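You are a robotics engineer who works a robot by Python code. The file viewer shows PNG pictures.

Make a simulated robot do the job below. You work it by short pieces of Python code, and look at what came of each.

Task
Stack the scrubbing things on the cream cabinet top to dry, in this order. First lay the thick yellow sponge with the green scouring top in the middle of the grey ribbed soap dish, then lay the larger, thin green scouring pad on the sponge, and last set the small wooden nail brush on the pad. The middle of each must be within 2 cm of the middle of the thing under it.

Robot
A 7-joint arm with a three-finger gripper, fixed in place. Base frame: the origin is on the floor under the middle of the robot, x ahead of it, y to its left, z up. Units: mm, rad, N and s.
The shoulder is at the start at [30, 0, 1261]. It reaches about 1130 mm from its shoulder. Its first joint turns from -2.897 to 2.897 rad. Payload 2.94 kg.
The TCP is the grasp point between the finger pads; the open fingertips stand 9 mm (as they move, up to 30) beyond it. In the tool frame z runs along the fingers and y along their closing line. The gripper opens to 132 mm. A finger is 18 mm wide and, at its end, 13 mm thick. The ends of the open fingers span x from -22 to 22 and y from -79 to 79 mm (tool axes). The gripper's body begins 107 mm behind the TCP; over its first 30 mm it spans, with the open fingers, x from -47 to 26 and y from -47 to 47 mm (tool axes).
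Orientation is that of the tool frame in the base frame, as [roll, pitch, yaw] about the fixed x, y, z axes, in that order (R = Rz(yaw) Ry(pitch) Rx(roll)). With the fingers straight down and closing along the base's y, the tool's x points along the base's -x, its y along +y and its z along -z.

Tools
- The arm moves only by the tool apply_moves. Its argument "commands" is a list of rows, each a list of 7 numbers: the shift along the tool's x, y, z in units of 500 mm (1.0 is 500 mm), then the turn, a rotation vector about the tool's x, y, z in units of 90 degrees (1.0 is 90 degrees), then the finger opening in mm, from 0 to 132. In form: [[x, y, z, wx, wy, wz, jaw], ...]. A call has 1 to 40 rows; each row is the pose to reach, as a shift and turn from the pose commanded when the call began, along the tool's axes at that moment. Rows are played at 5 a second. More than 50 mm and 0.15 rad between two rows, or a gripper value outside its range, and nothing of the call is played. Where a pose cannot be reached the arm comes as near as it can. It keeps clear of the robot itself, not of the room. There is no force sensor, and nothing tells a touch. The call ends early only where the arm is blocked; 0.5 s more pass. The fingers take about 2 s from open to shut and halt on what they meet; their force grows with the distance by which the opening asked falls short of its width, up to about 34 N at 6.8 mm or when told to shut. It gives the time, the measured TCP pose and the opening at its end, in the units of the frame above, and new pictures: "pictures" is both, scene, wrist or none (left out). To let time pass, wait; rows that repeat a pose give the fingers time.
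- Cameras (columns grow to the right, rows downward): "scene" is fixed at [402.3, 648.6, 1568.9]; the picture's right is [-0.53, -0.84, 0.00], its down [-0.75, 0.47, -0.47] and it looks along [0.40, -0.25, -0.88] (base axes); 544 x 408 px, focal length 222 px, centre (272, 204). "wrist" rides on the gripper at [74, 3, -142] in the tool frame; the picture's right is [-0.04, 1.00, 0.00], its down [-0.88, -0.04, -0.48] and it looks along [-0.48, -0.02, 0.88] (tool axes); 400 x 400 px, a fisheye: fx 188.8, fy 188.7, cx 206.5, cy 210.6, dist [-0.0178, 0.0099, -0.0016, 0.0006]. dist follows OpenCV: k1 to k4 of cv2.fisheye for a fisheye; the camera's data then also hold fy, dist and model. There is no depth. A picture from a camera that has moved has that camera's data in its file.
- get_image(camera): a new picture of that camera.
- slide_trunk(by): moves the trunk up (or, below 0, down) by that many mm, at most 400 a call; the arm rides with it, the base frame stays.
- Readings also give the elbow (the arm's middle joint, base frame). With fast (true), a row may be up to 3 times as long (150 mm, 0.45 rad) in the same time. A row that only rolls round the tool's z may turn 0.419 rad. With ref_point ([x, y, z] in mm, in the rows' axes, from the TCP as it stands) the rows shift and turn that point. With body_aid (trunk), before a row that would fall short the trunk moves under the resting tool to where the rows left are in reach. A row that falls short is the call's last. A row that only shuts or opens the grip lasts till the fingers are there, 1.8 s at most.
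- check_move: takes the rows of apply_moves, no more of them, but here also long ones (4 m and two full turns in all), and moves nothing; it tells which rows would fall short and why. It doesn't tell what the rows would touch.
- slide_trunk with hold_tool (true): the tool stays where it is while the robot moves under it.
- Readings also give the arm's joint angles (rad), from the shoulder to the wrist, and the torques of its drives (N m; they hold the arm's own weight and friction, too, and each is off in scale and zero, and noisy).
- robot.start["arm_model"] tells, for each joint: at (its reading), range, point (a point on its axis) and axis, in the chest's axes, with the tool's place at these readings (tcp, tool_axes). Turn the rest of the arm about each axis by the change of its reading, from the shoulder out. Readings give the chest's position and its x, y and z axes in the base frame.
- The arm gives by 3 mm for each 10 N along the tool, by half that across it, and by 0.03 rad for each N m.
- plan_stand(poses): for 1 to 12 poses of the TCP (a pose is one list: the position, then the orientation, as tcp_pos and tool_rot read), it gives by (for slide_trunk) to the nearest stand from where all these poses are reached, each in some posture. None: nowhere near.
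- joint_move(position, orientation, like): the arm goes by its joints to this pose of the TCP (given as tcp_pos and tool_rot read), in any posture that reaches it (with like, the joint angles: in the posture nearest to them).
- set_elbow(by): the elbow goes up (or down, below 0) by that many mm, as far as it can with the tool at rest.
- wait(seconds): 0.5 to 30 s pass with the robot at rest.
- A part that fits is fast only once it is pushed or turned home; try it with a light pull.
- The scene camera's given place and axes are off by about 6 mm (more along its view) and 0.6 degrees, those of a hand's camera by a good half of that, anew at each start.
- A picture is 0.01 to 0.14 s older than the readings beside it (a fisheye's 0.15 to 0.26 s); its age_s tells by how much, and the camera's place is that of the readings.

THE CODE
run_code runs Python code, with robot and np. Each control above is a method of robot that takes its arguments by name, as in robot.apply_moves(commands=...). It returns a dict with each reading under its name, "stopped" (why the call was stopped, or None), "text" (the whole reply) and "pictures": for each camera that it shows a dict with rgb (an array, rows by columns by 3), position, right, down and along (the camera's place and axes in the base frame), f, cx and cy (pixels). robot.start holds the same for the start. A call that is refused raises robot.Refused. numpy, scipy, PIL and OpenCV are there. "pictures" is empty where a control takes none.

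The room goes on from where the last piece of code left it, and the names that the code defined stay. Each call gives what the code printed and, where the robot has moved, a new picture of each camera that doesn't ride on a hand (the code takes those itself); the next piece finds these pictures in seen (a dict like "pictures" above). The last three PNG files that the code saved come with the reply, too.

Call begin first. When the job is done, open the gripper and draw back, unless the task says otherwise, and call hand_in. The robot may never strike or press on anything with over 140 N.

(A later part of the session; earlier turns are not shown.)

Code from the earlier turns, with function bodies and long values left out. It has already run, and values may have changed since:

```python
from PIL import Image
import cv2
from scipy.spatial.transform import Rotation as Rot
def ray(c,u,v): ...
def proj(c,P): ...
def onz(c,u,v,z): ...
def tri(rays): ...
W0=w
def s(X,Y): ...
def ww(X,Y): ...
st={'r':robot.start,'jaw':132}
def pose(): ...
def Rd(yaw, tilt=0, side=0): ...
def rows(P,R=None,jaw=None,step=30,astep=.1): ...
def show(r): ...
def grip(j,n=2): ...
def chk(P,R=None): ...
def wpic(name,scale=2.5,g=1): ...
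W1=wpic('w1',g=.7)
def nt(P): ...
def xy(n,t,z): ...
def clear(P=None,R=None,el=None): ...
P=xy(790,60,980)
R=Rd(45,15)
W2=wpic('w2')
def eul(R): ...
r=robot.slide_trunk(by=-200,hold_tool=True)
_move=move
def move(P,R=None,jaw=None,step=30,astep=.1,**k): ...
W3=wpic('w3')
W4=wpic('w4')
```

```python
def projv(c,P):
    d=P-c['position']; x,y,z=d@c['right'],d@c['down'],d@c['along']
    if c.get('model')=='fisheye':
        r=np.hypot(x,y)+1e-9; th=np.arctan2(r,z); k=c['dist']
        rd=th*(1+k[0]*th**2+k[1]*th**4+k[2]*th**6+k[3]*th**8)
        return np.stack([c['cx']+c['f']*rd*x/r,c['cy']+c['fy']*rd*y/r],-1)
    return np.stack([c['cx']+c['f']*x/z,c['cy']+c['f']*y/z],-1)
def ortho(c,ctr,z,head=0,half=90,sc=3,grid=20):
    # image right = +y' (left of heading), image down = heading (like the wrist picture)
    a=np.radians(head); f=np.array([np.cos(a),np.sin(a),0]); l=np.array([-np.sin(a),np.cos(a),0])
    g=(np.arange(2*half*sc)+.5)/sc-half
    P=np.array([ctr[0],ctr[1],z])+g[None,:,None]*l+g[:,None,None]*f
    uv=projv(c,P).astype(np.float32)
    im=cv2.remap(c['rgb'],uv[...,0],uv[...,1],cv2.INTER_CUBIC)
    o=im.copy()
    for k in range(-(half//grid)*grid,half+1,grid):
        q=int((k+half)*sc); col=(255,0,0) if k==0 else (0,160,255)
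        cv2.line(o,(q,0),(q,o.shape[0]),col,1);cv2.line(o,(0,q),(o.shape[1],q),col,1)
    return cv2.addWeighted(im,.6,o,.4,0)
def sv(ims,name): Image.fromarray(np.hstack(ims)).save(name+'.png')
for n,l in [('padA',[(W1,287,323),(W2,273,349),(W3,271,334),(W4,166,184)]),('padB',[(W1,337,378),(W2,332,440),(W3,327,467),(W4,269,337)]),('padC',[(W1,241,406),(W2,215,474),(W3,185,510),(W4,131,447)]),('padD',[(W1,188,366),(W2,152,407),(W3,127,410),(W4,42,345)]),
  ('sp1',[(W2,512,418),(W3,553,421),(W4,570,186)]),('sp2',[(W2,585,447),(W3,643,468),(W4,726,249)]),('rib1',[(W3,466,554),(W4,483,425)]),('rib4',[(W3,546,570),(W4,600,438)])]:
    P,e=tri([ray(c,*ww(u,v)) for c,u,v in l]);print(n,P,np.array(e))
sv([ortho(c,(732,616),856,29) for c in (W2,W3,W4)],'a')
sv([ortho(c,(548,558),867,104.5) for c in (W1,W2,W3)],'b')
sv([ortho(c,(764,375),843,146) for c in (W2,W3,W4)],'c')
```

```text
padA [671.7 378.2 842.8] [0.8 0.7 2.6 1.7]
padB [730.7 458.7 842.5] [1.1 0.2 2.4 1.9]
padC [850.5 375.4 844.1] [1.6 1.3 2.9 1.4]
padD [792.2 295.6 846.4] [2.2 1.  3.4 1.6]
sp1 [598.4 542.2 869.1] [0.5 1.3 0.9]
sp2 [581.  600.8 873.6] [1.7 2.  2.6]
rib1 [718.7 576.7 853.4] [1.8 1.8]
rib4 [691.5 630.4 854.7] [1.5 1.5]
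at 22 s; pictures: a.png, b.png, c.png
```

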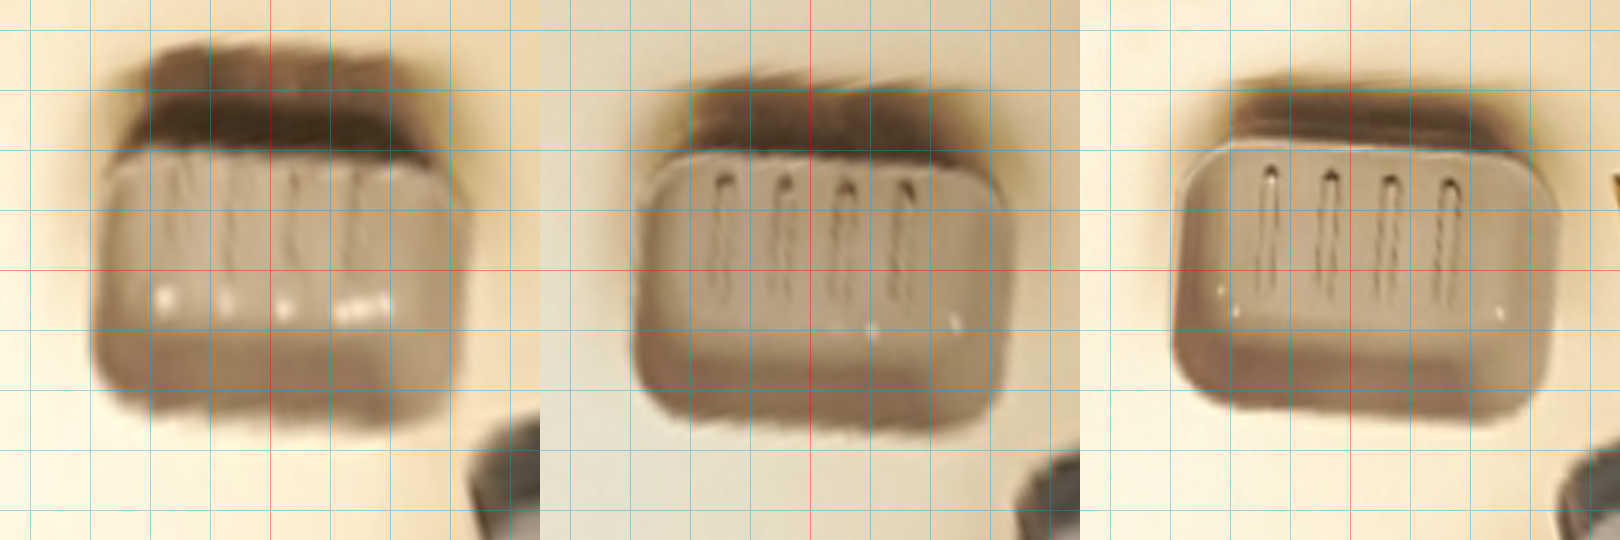

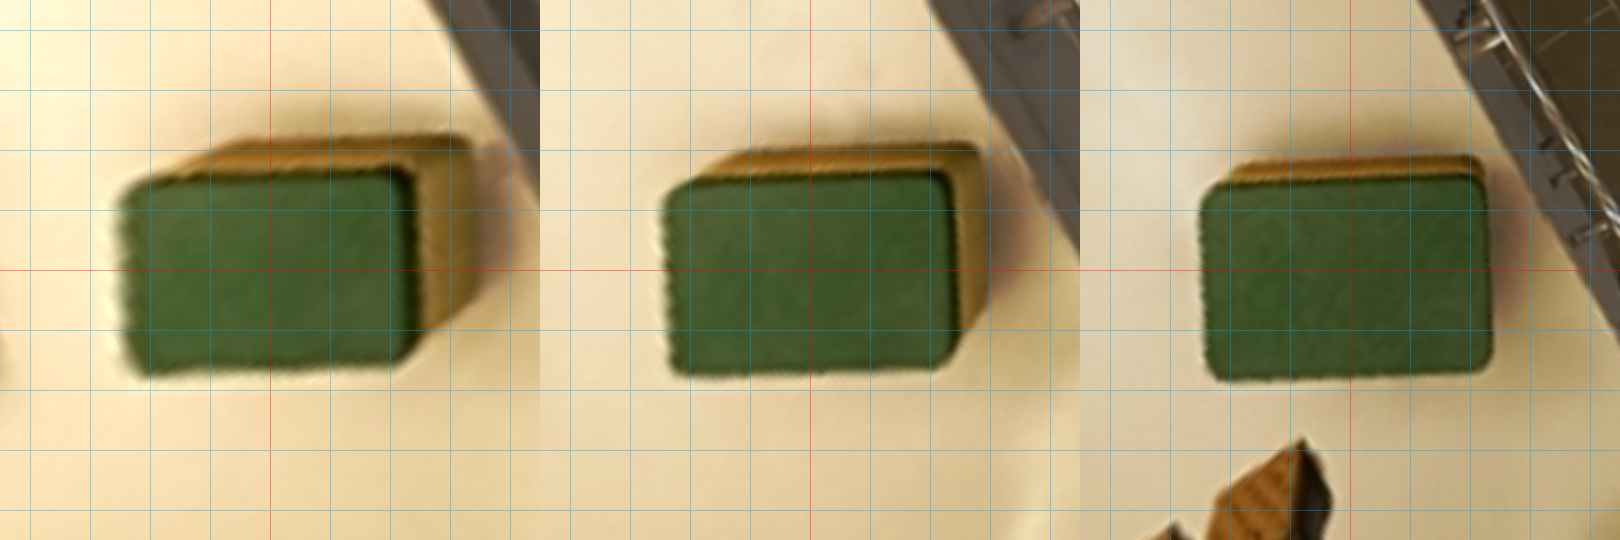

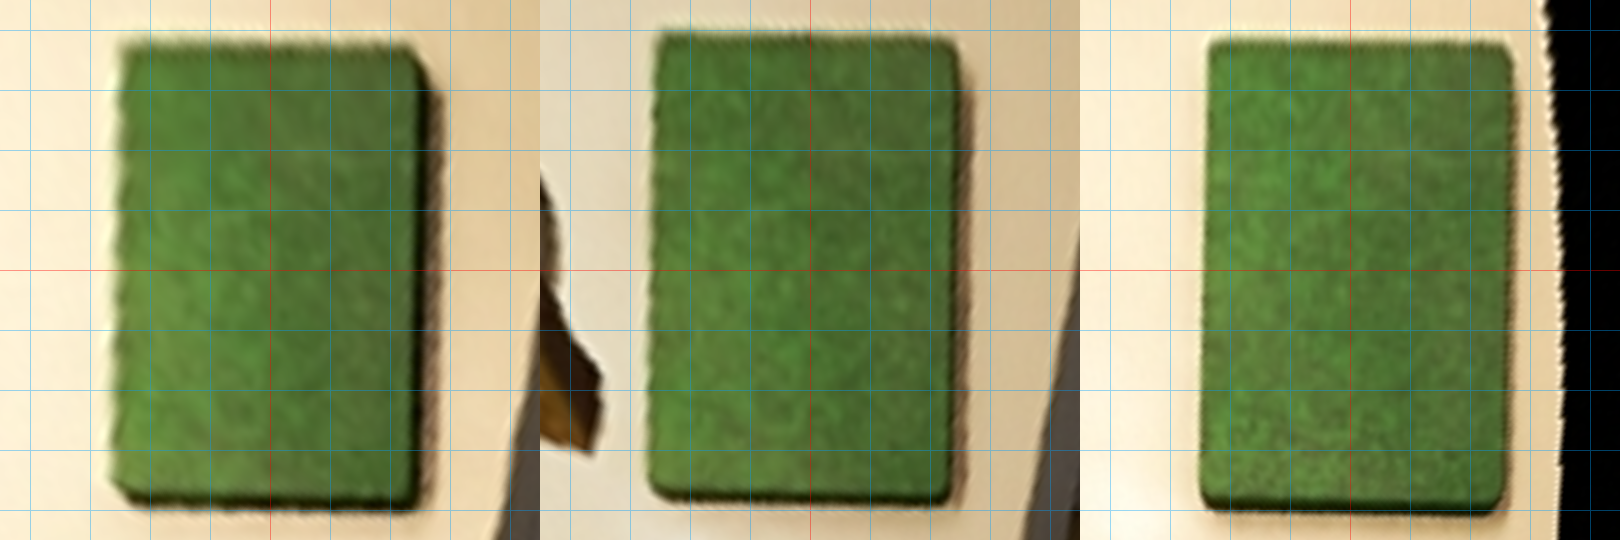

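```python
move(xy(850,110,960),Rd(45,10))
F={}
for j in (132,112,96,64,32):
    grip(j,3); F[j]=wpic('f'); F[j]['pose']=pose(); F[j]['g']=st['r']['grip_width']
ims=[np.array(Image.fromarray(F[j]['rgb']).crop((80,140,340,300)).resize((1300,800),Image.LANCZOS)) for j in F]
Image.fromarray(np.vstack(ims[:2])).save('a.png');Image.fromarray(np.vstack(ims[2:4])).save('b.png');Image.fromarray(ims[4]).save('c.png')
```

```text
tcp [677.5, 520.3, 963.0] [3.141, 0.175, -2.359] grip 132.0 stop None elbow [318.1, 228.2, 1304.1] 
 q [-0.67, 0.934, -0.147, 1.049, 0.023, 1.124, -0.12] tau [0.47, -40.34, -21.71, -13.9, 0.2, -0.21, 0.05]
wrist nt [ 800.3  111.2 1226.9] axis dist cab 140 handles 103
tcp [677.5, 520.5, 962.8] [3.141, 0.175, -2.359] grip 132.0 stop None elbow [316.8, 229.2, 1300.0] 
 q [-0.67, 0.935, -0.147, 1.047, 0.023, 1.126, -0.12] tau [0.07, -40.79, -21.48, -13.9, 0.26, -0.27, 0.02]
tcp [677.0, 520.7, 962.6] [3.141, 0.174, -2.359] grip 111.9 stop None elbow [316.8, 229.2, 1300.0] 
 q [-0.67, 0.935, -0.147, 1.047, 0.023, 1.127, -0.12] tau [0.43, -41.06, -21.43, -13.61, 0.25, -0.31, 0.09]
tcp [677.3, 520.2, 962.5] [3.141, 0.18, -2.36] grip 96.1 stop None elbow [317.1, 227.6, 1303.6] 
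 q [-0.67, 0.929, -0.143, 1.058, 0.026, 1.115, -0.122] tau [0.23, -40.8, -21.75, -13.99, 0.17, -0.32, 0.04]
tcp [678.4, 521.4, 963.7] [3.141, 0.177, -2.359] grip 64.0 stop None elbow [316.8, 229.2, 1304.7] 
 q [-0.67, 0.932, -0.145, 1.052, 0.024, 1.119, -0.122] tau [0.51, -41.03, -21.62, -13.84, 0.18, -0.31, 0.03]
tcp [678.2, 521.2, 963.5] [3.141, 0.175, -2.359] grip 32.1 stop None elbow [316.8, 229.2, 1304.7] 
 q [-0.67, 0.932, -0.145, 1.051, 0.024, 1.121, -0.122] tau [0.51, -40.93, -21.73, -13.97, 0.15, -0.34, 0.03]
at 33 s; pictures: scene, a.png, b.png, c.png
```

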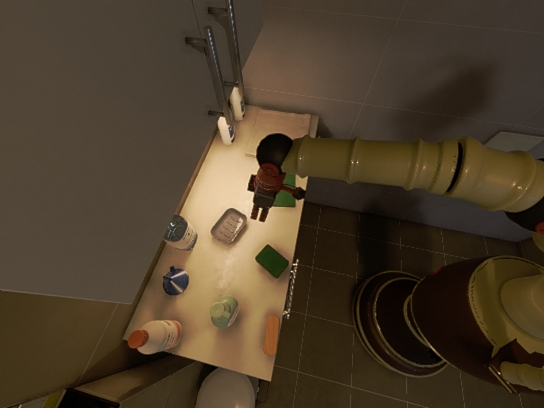

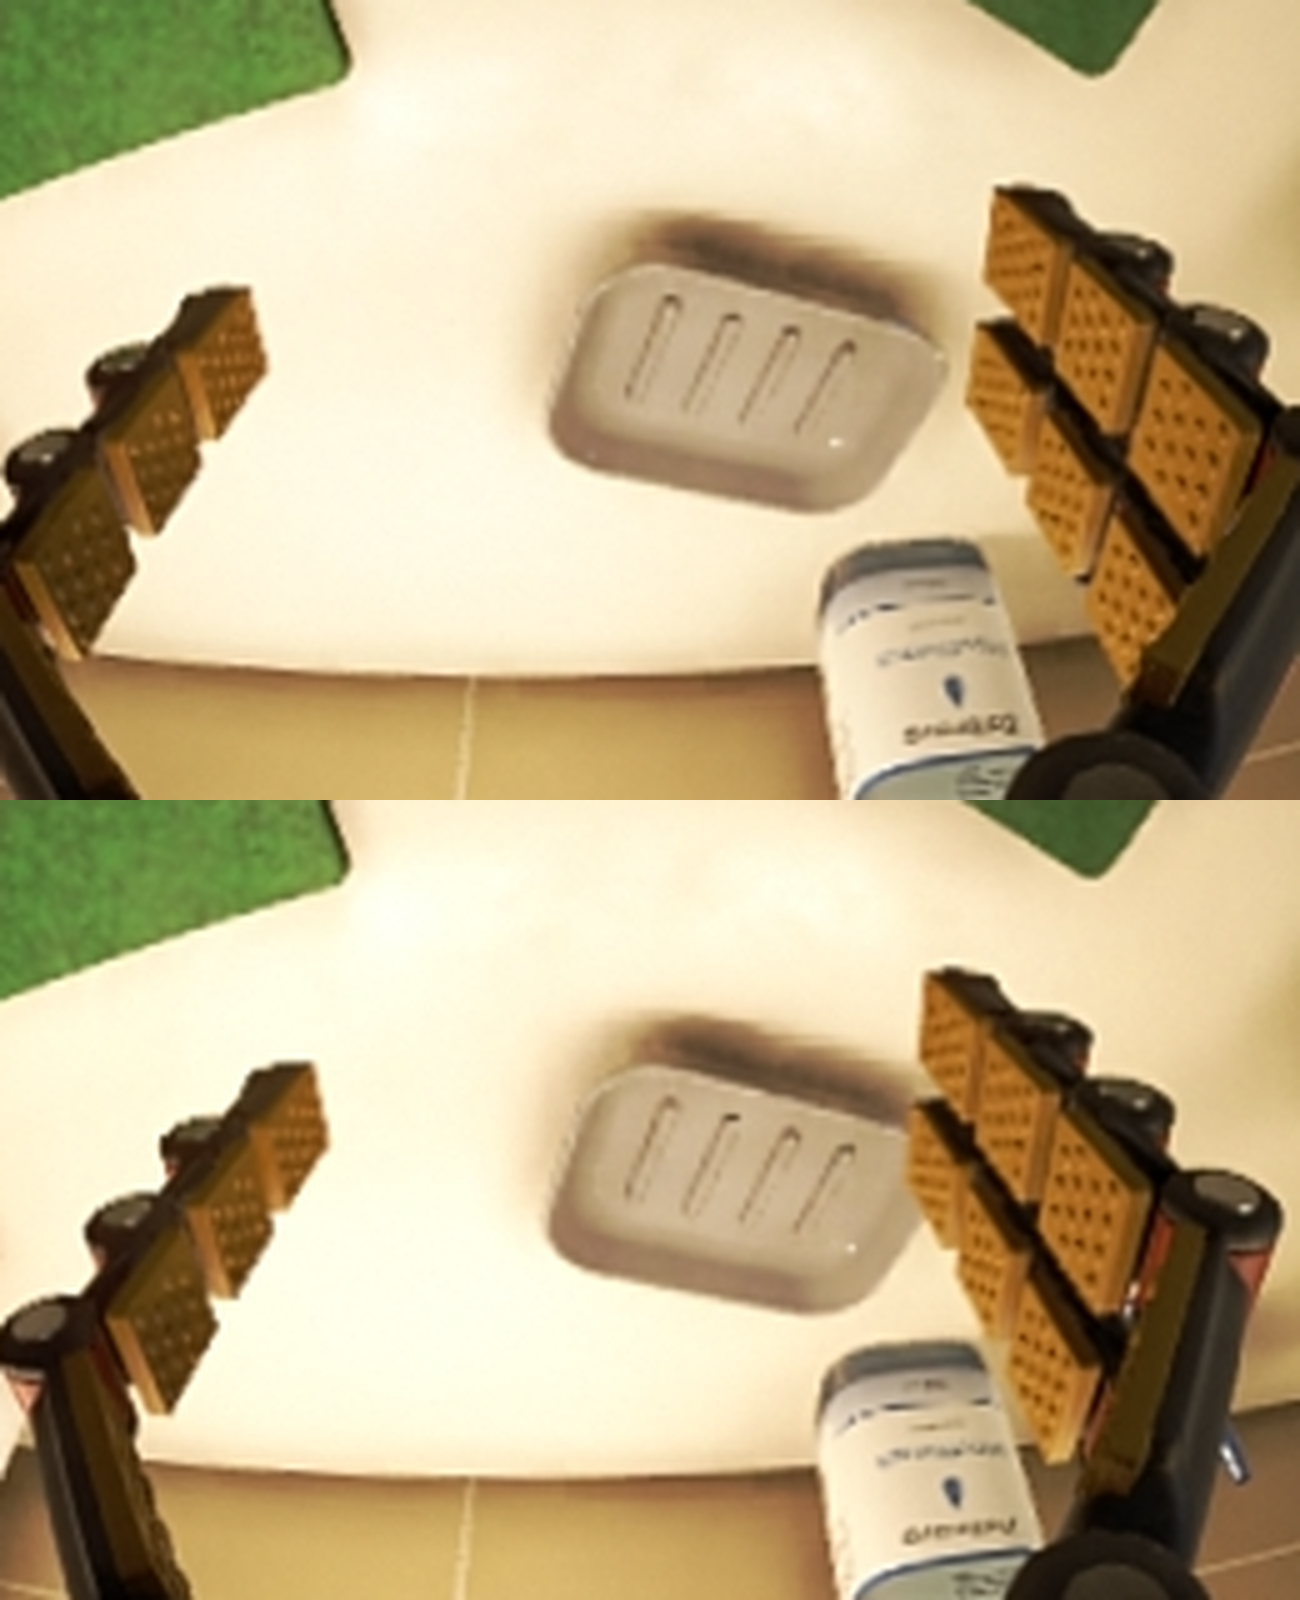

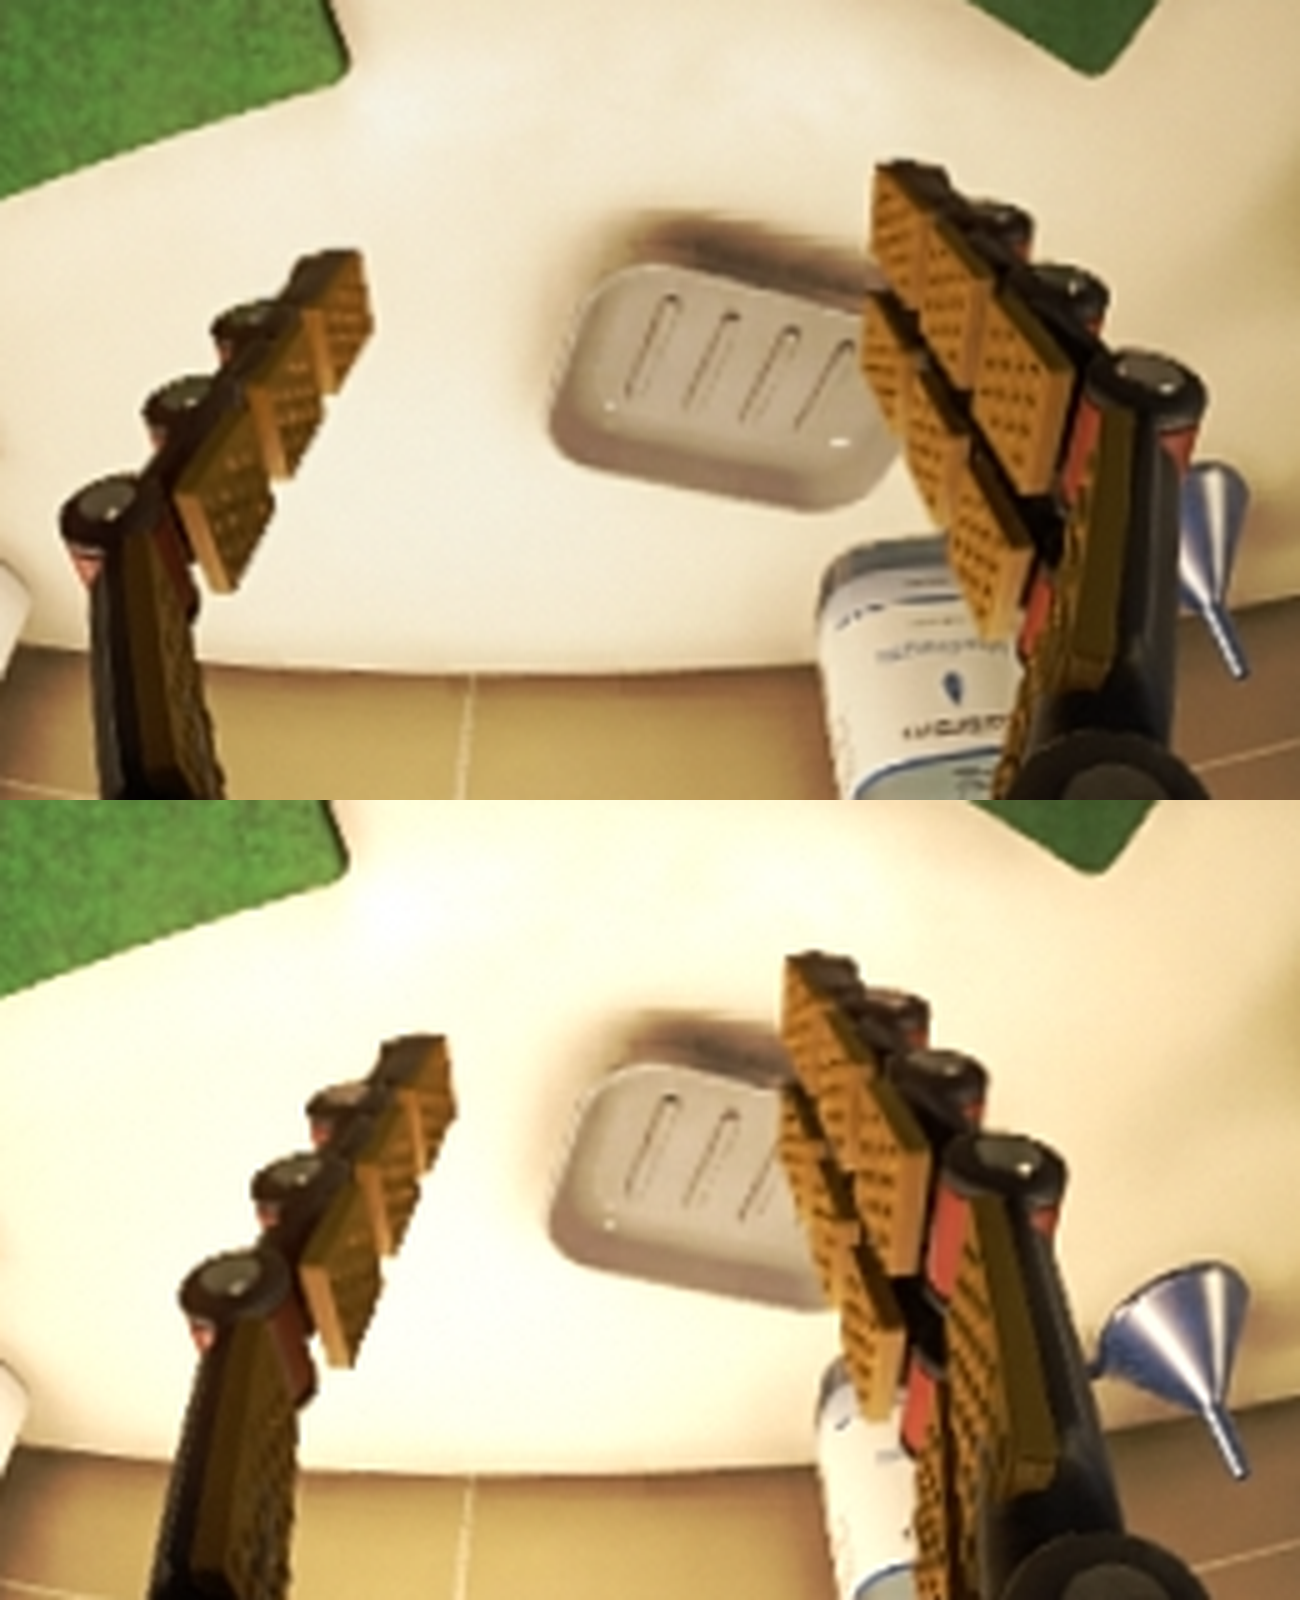

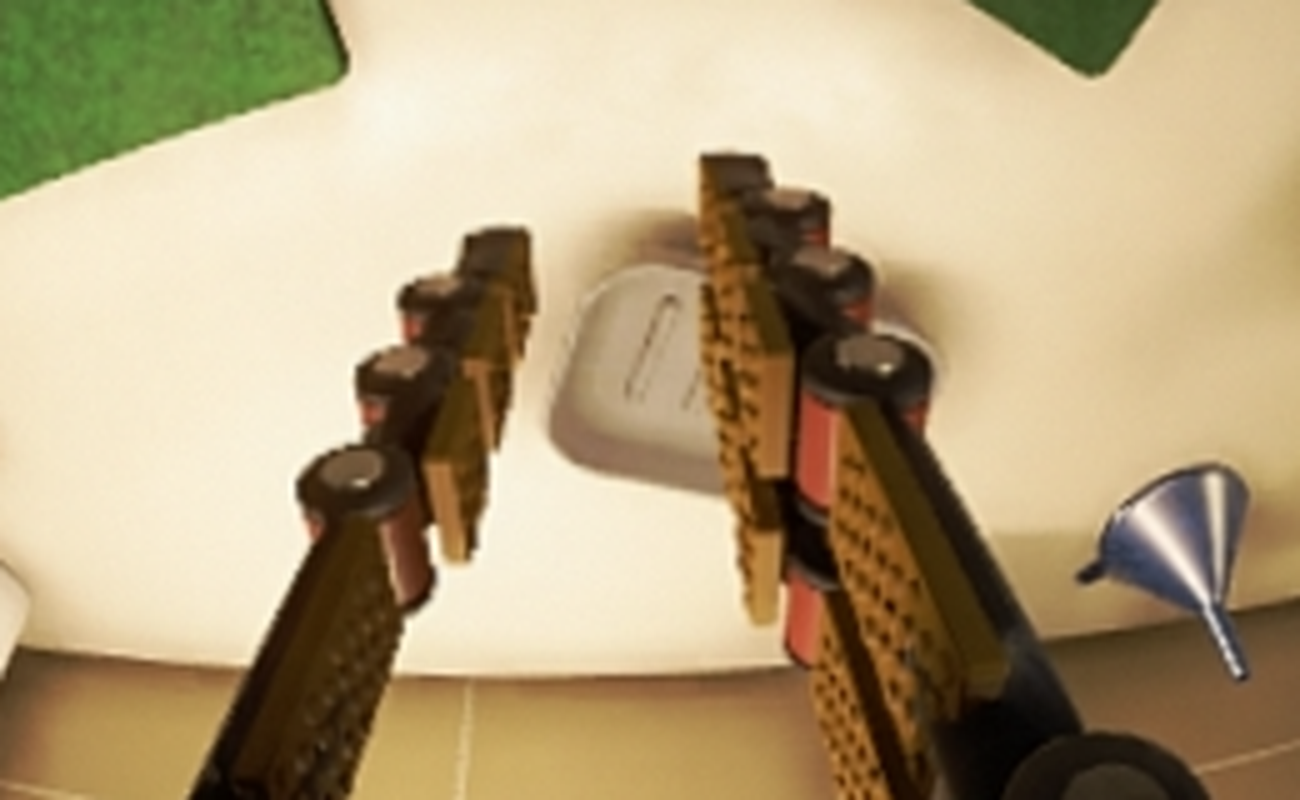

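```python
from scipy.optimize import least_squares
def tocam(c,P,R):
    Ri=R.inv(); d=dict(c); d['position']=Ri.apply(c['position']-P)
    for k in('right','down','along'): d[k]=Ri.apply(c[k])
    return d
CT=tocam(F[132],*F[132]['pose']); print(CT['position'],[np.round(CT[k]*1000) for k in('right','down','along')])
tips={132:[(9,-1,248,288),(-9,-1,268,370),(22,1,995,188),(4,1,983,277),(-4,1,978,325),(-22,1,966,405)],
112:[(9,-1,314,263),(-9,-1,330,345),(22,1,924,173),(4,1,920,255),(-4,1,913,303),(-22,1,905,380)],
96:[(9,-1,360,252),(-9,-1,374,328),(22,1,877,165),(4,1,871,245),(-4,1,867,292),(-22,1,861,368)],
64:[(9,-1,446,236),(-9,-1,457,310),(22,1,786,157)],32:[(9,-1,528,228),(-9,-1,538,305),(22,1,700,156)]}
def adj(c,x,R=None):
    d=dict(c); dr=Rot.from_rotvec(x[3:6] if R is None else R.apply(x[3:6])); d['position']=c['position']+(x[:3] if R is None else R.apply(x[:3]))
    for k in('right','down','along'): d[k]=dr.apply(c[k])
    return d
def res_t(x):
    c=adj(CT,x); out=[]
    for i,(j,l) in enumerate(tips.items()):
        for X,sg,u,v in l: out+=list((proj(c,[X,sg*j/2,x[6+i]])-[80+u/5-.5,140+v/5-.5])/.5)
    return np.array(out+list(x[:3]/2.5)+list(x[3:6]/.005)+[(x[6]-9)/.7,(x[10]-29.7)/.7])
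f=least_squares(res_t,np.r_[np.zeros(6),9,17,22,28,30.]);print(f.x[:3],np.degrees(f.x[3:6])*10,f.x[6:],np.std(f.fun))
grip(120,3)
move(xy(790,20,970),Rd(75,10),step=25)
W5=wpic('w5');W5['pose']=pose()
move([547,561,935],Rd(102.5,15),step=25)
W6=wpic('w6');W6['pose']=pose()
```

```text
[  72.8    3.3 -142.8] [array([-43., 999.,   1.]), array([-879.,  -37., -475.]), array([-474.,  -21.,  880.])]
[-1.1  2.7  4.6] [-2.2 -3.3 -1.3] [ 8.6 18.1 23.3 28.4 29.8] 1.1154882082375501
tcp [678.4, 521.3, 963.8] [-3.138, 0.173, -2.358] grip 119.3 stop None elbow [317.8, 229.9, 1303.7] 
 q [-0.672, 0.934, -0.145, 1.047, 0.019, 1.124, -0.119] tau [0.2, -40.73, -21.91, -14.07, 0.2, -0.21, 0.05]
tcp [572.1, 544.4, 968.7] [-3.142, 0.181, -1.834] grip 119.3 stop None elbow [264.4, 222.7, 1356.7] 
 q [-0.752, 0.74, -0.077, 1.3, 0.115, 1.019, -0.607] tau [0.77, -37.12, -20.39, -13.49, 0.43, -0.12, 0.04]
wrist nt [ 747.7   43.7 1232.3] axis dist cab 192 handles 182
tcp [548.1, 558.9, 937.1] [-3.139, 0.26, -1.344] grip 119.3 stop None elbow [269.4, 223.4, 1346.1] 
 q [-0.745, 0.747, -0.038, 1.321, 0.269, 0.986, -1.185] tau [-0.07, -37.25, -20.45, -12.73, 0.66, -0.11, 0.13]
wrist nt [ 745.7   50.4 1196.1] axis dist cab 200 handles 185
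at 39 s; pictures: scene, w5.png, w6.png
```

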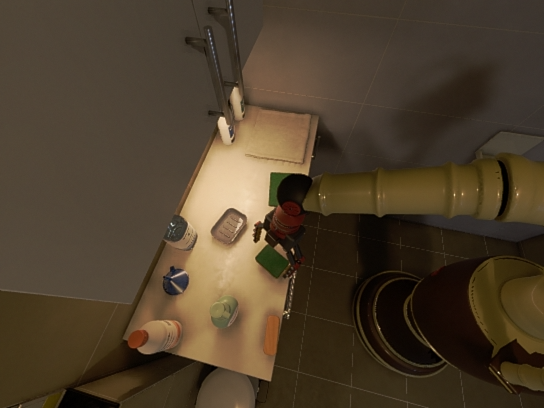

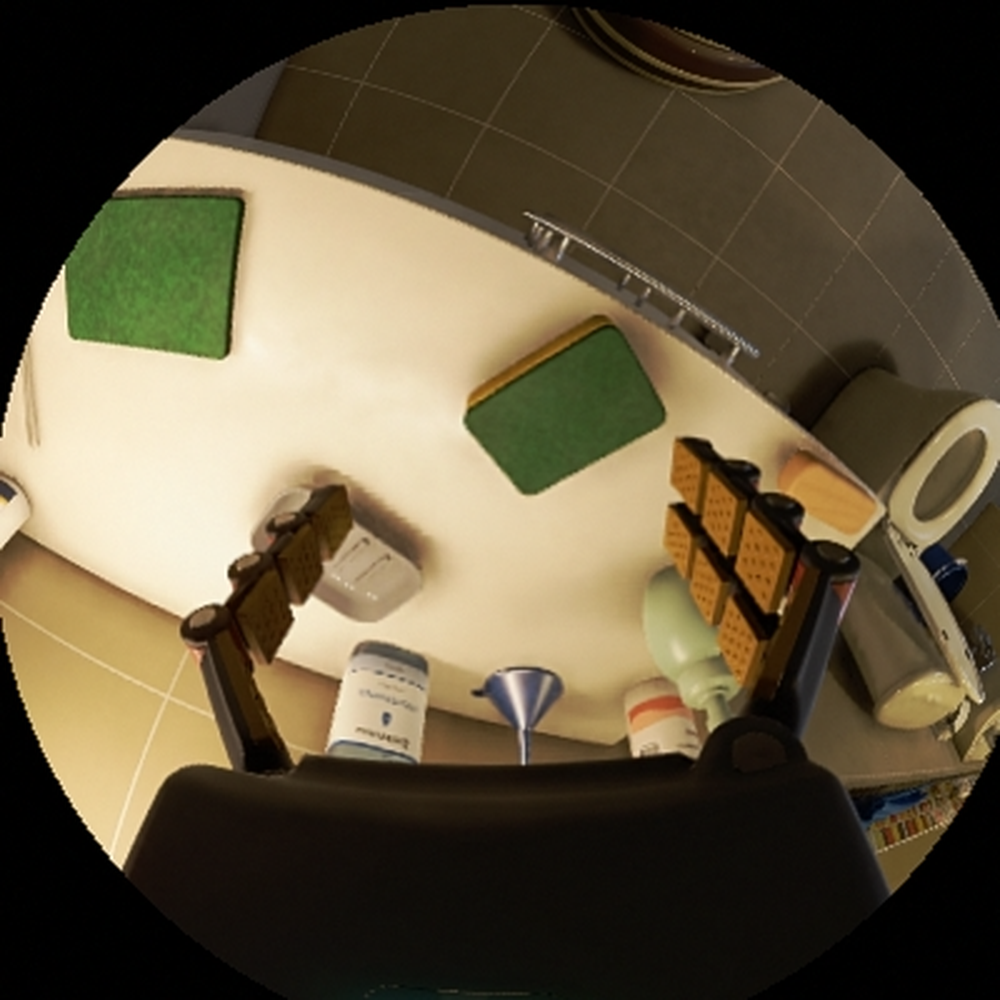

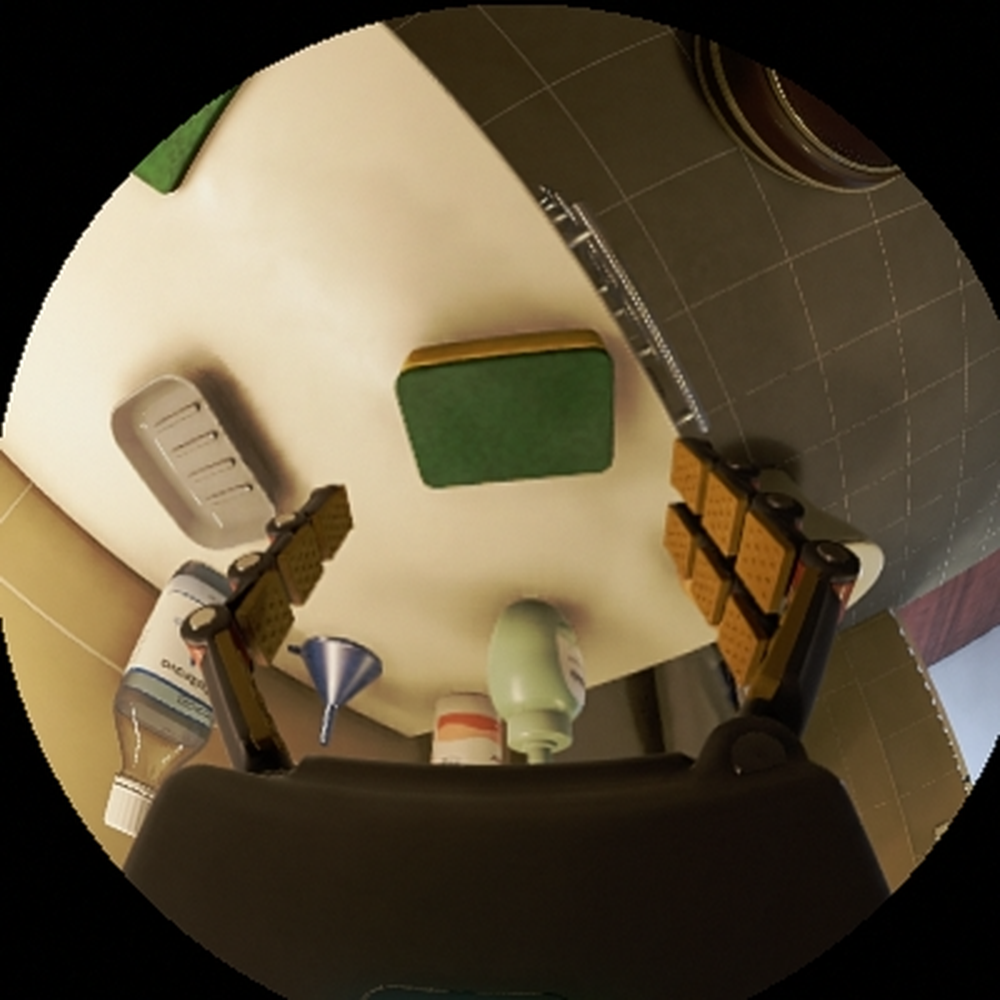

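```python
from scipy import ndimage as ndi
def toolR(c):
    A=np.array([CT['right'],CT['down'],CT['along']]).T; B=np.array([c['right'],c['down'],c['along']]).T
    return Rot.from_matrix(B@np.linalg.inv(A))
def raysv(c,uv):
    x=(uv[:,0]-c['cx'])/c['f']; y=(uv[:,1]-c['cy'])/c['fy']; rd=np.hypot(x,y); k=c['dist']; th=rd
    for i in range(8): th=rd/(1+k[0]*th**2+k[1]*th**4+k[2]*th**6+k[3]*th**8)
    return np.stack([np.sin(th)*x/rd,np.sin(th)*y/rd,np.cos(th)],1)@np.array([c['right'],c['down'],c['along']])
def sdf(P,cx,cy,a,L,Wd,r):
    d=P[:,:2]-[cx,cy]; u=d@[np.cos(a),np.sin(a)]; v=d@[-np.sin(a),np.cos(a)]
    q=np.stack([abs(u)-L/2+r,abs(v)-Wd/2+r],1); return np.linalg.norm(np.maximum(q,0),axis=1)+np.minimum(q.max(1),0)-r
def green_contour(c,P,n=120):
    im=cv2.resize(c['rgb'],None,fx=4,fy=4,interpolation=cv2.INTER_CUBIC).astype(float)
    m=(im[...,0]<135)&(im[...,1]>im[...,0]*1.0-(im[...,0]<50)*12)
    m=ndi.binary_opening(m,iterations=2)
    m0=(im[...,1]>im[...,0]*1.12)&(im[...,0]<135)
    lab,_=ndi.label(m0); u,v=((proj(c,P)+.5)*4).astype(int)
    if lab[v,u]==0: return np.zeros((0,2))
    core=ndi.binary_fill_holes(lab==lab[v,u])
    m=(im[...,0]<140)&ndi.binary_dilation(core,iterations=22)|core
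    cs,_=cv2.findContours(m.astype(np.uint8),cv2.RETR_EXTERNAL,cv2.CHAIN_APPROX_NONE)
    C=max(cs,key=len)[:,0,:]
    # keep the points that border on bright background
    mx=ndi.maximum_filter(im[...,2],13)
    ok=(mx[C[:,1],C[:,0]]>115)
    uv=(C+.5)/4-.5; ok&=np.hypot(uv[:,0]-c['cx'],uv[:,1]-c['cy'])<200
    uv=uv[ok]; return uv[::max(1,len(uv)//n)]
views=[W0,W1,W2,W3,W4,F[96],W5,W6]
obs=[]
for i,c in enumerate(views):
    for k,P in enumerate([(548,560,868),(764,375,843)]):
        if (i,k) in[(0,0),(7,1)]: continue
        uv=green_contour(c,P)
        if len(uv): obs.append((i,k,uv))
TR=[toolR(c) for c in views]
def unpack(x): return x[:11],x[11:18],x[18:25],x[25],x[26],x[27:].reshape(-1,6)
def res(x):
    xt,sp,pd,zt,bias,e=unpack(x); out=[res_t(xt)]
    for i,k,uv in obs:
        c=adj(views[i],xt[:6]+e[i],TR[i]); d=raysv(c,uv); o=c['position']; m=(sp,pd)[k]
        zs=np.linspace(m[6],zt,8); 
        D=np.min([sdf(o+d*((z-o[2])/d[:,2])[:,None],*m[:6]) for z in zs],0)
        dist=(m[6]-o[2])/d[:,2]
        out.append((D/dist*189*np.sqrt(abs(d[:,2]))-bias)/1.2)
    out.append((e/[.7,.7,.7,.002,.002,.002]).ravel()); out.append([bias/.3])
    return np.concatenate(out)
x0=np.r_[f.x,548,560,np.radians(12.5),95,65,8,868,764,375,np.radians(146),150,100,5,843,836,0,np.zeros(6*len(views))]
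g=least_squares(res,x0,loss='soft_l1',f_scale=.6,x_scale='jac',max_nfev=40)
xt,sp,pd,zt,bias,e=unpack(g.x)
print('cam',xt[:3],np.degrees(xt[3:6])*10,'tips',xt[6:]);print('sponge',sp,np.degrees(sp[2]));print('pad',pd,np.degrees(pd[2]),'table',zt,bias,np.median(abs(g.fun)))
ims=[]
for i,c in enumerate(views):
    im=c['rgb'].copy()
    for ii,k,uv in obs:
        if ii==i:
            for u,v in uv: im[int(round(v)),int(round(u))]=(255,0,255)
    ims.append(im)
Image.fromarray(np.vstack([np.hstack(ims[:4]),np.hstack(ims[4:])])).save('a.png')
```

```text
cam [-1.4  3.1  4.9] [-1.1 -2.1 -1.3] tips [ 8.9 18.4 23.3 27.5 29.6]
sponge [546.4 563.4   0.3  95.1  64.6   8.8 869.2] 16.68080767966858
pad [758.1 381.5   2.5 152.  103.2   8.8 844.9] 144.9822553339523 table 841.4621916194017 -0.4104461051301896 0.11401665328102005
at 39 s; pictures: a.png
```

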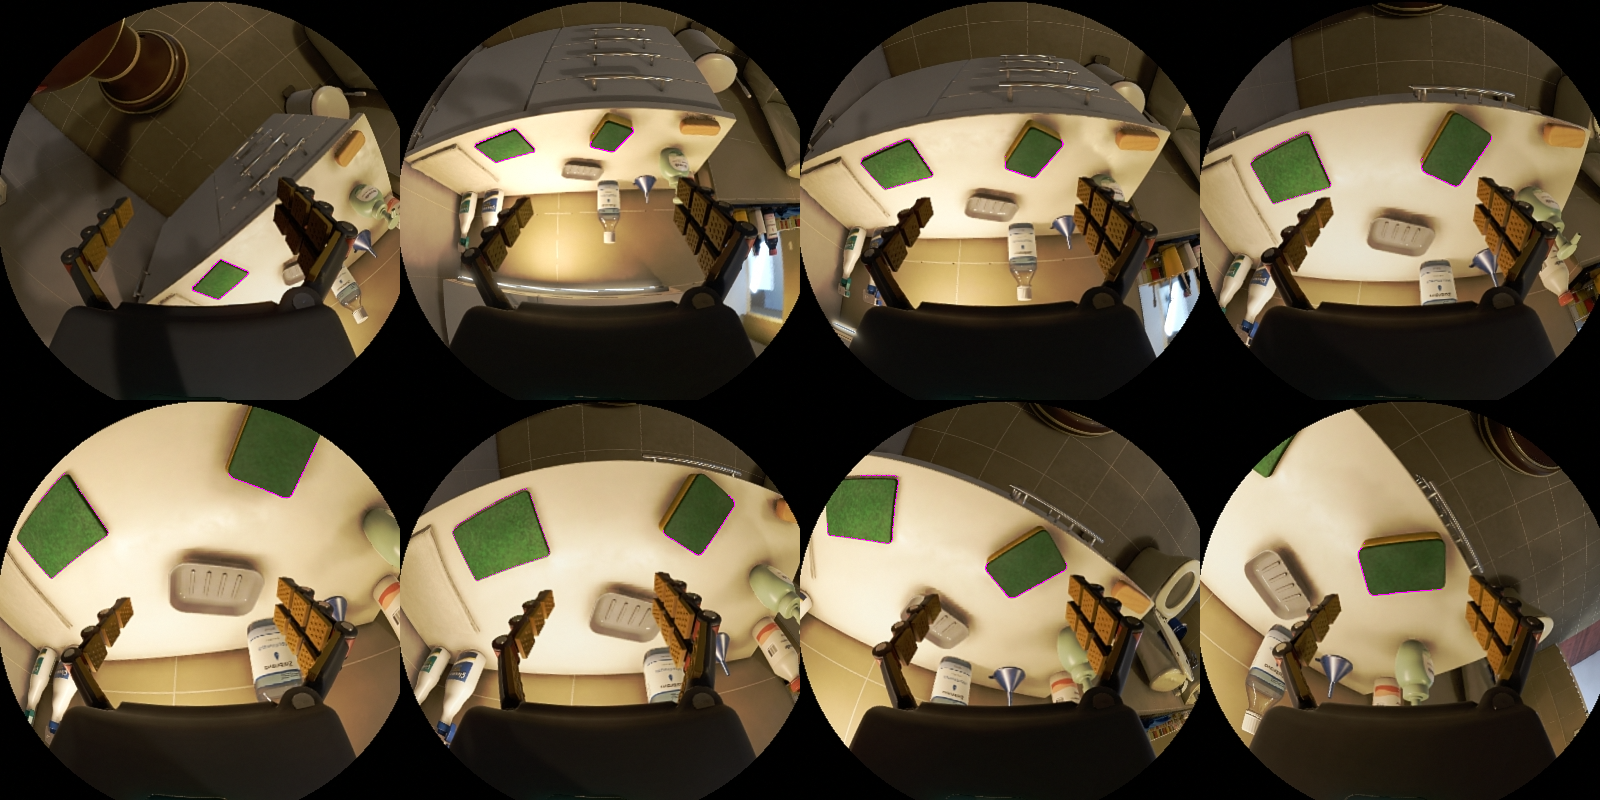

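```python
XC=xt[:6].copy()
def cc(c): return adj(c,XC,toolR(c))
V=[adj(views[i],XC+e[i],TR[i]) for i in range(len(views))]
for z,nm in ((858,'a'),(845,'b')):
    Image.fromarray(np.vstack([np.hstack([ortho(V[i],(732,620),z,25.5,half=80,grid=10) for i in (2,3,4)]),np.hstack([ortho(V[i],(732,620),z,25.5,half=80,grid=10) for i in (5,6,7)])])).save(nm+'.png')
sv([ortho(V[i],sp[:2],837,106.7,half=70,grid=10) for i in (1,2,6,7)],'c')
for n,l in [('corner',[(0,908,283),(1,840,298),(2,925,328),(3,975,328)])]:
    print(n,tri([ray(V[i],*ww(u,v)) for i,u,v in l]))
```

```text
corner (array([288.1, 732.5, 833. ]), [2.5400528068931076, 2.439255392236002, 1.0096998843410172, 1.1820992579547271])
at 39 s; pictures: a.png, b.png, c.png
```

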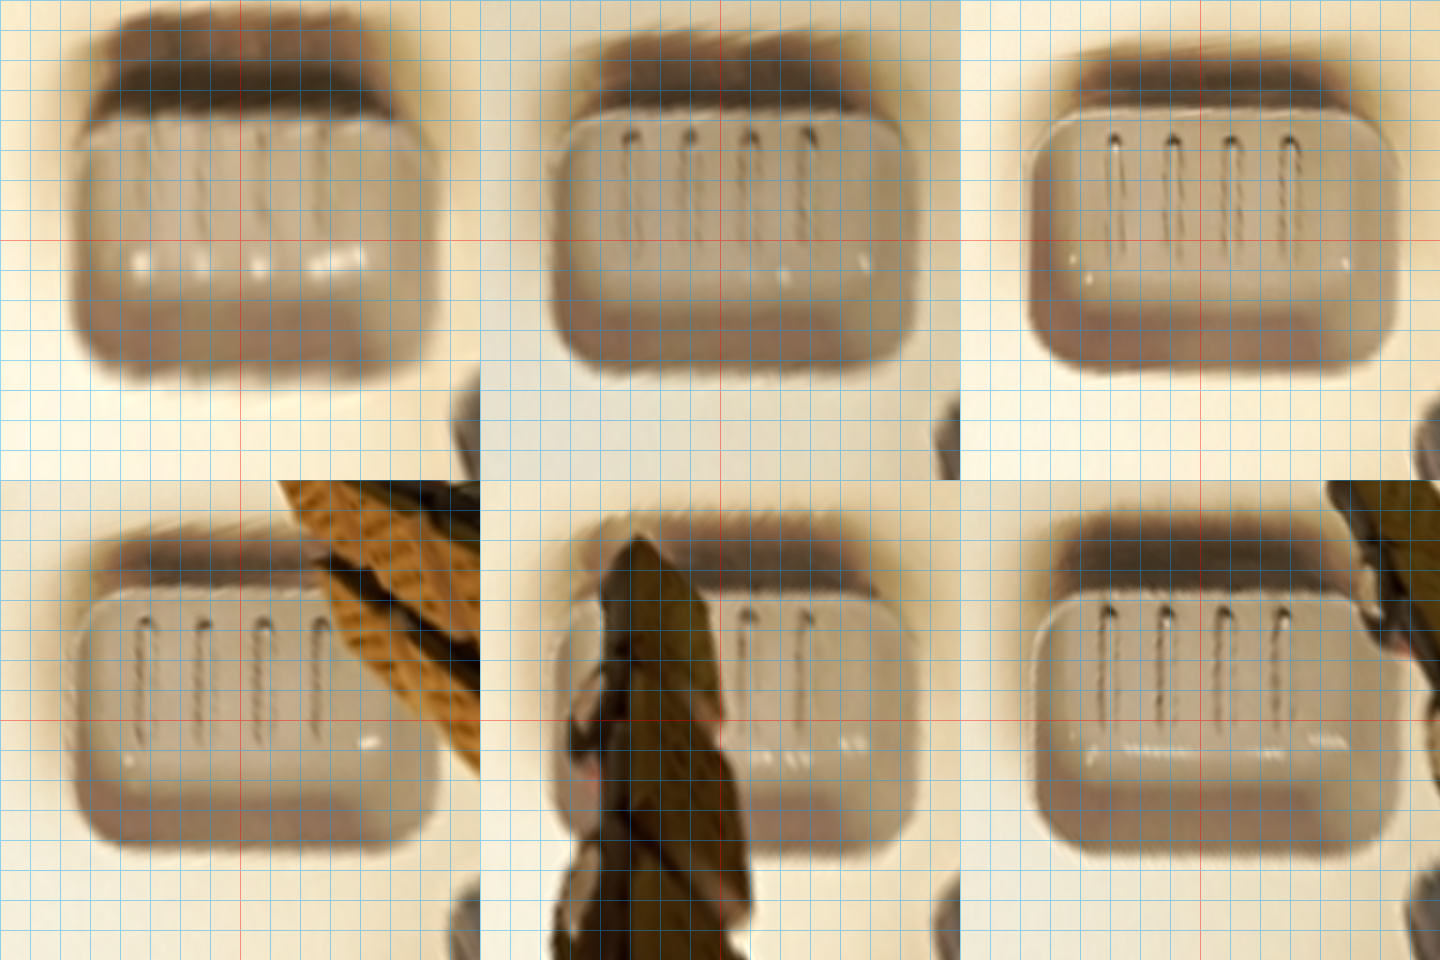

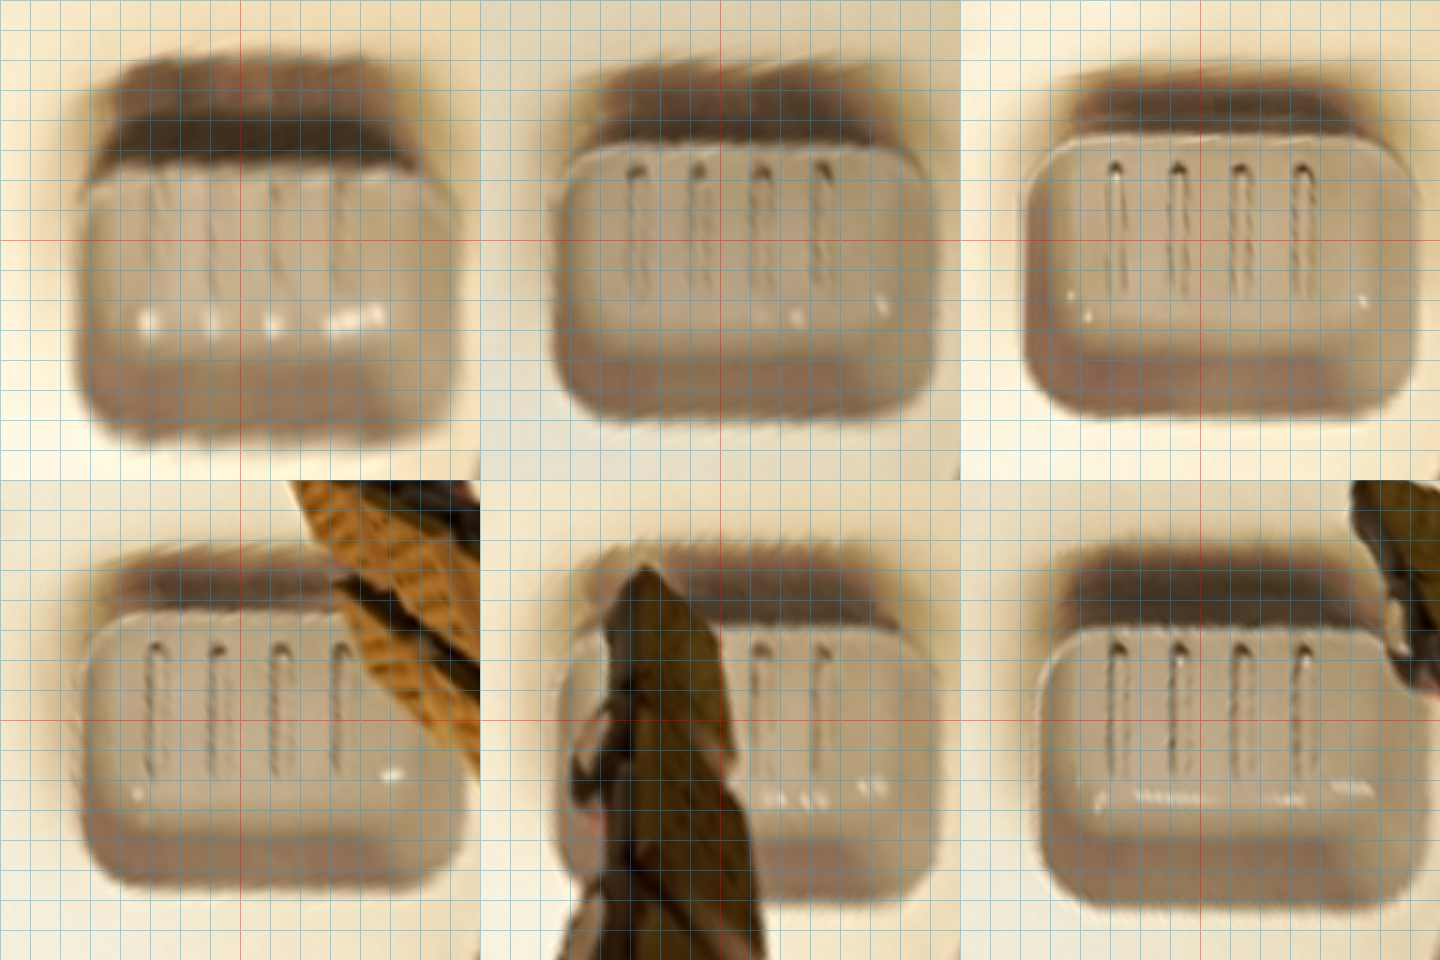

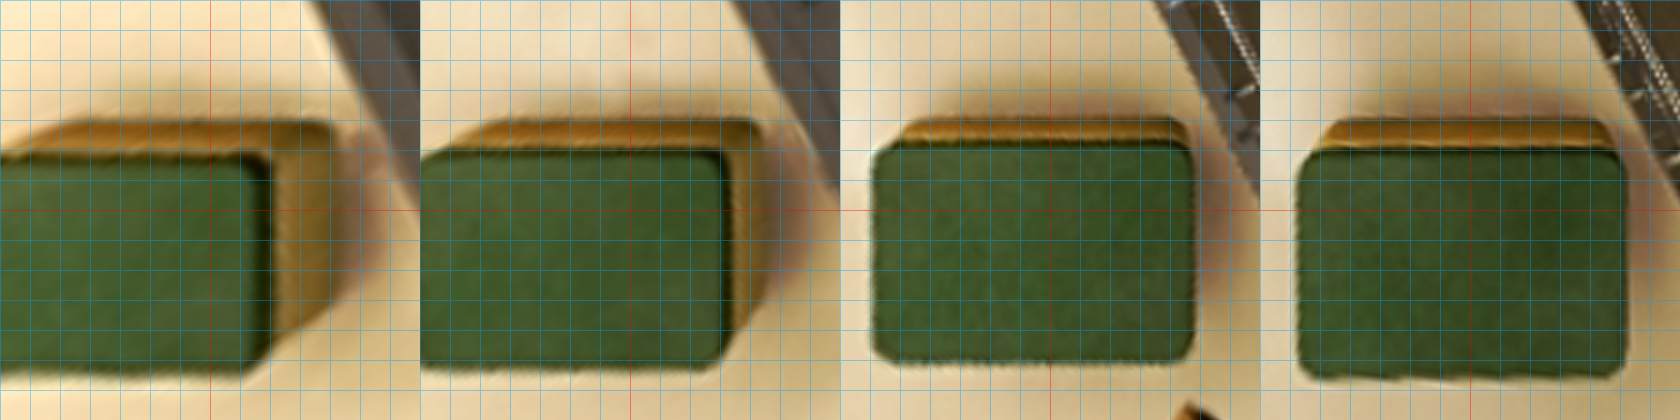

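```python
def at(Ptip,R,ext): return np.array(Ptip,float)-R.apply([0,0,ext])
DISH=np.array([729.4,623.2]); 
Rs=Rd(106.7,14)
Pg=at([546.4,563.4,863.5],Rs,17.5)
print(Pg, Pg+Rs.apply([0,0,23.5]))
move(Pg+[0,0,30],Rs,jaw=114,step=15)
move(Pg,Rs,step=8)
W7=wpic('w7');print(st['r']['tcp_pos'])
c=cc(W7); sv([ortho(c,sp[:2],869,106.7,half=80,sc=5,grid=10)],'a')
```

```text
[547.6 559.3 880.5] [546.  564.8 857.7]
tcp [547.3, 559.6, 909.4] [-3.141, 0.243, -1.277] grip 114.3 stop None elbow [279.4, 230.3, 1335.3] 
 q [-0.75, 0.78, -0.024, 1.307, 0.262, 0.979, -1.25] tau [0.17, -37.39, -20.73, -13.15, 0.48, 0.08, 0.13]
wrist nt [ 752.1   48.1 1169.5] axis dist cab 198 handles 189
tcp [547.7, 560.9, 880.2] [-3.141, 0.243, -1.277] grip 114.3 stop None elbow [287.4, 236.8, 1325.2] 
 q [-0.749, 0.799, -0.002, 1.312, 0.271, 0.934, -1.267] tau [0.66, -38.61, -20.32, -12.55, 0.62, -0.06, -0.03]
wrist nt [ 753.3   47.4 1140.3] axis dist cab 206 handles 201
[547.6, 560.7, 880.4]
at 42 s; pictures: scene, w7.png, a.png
```

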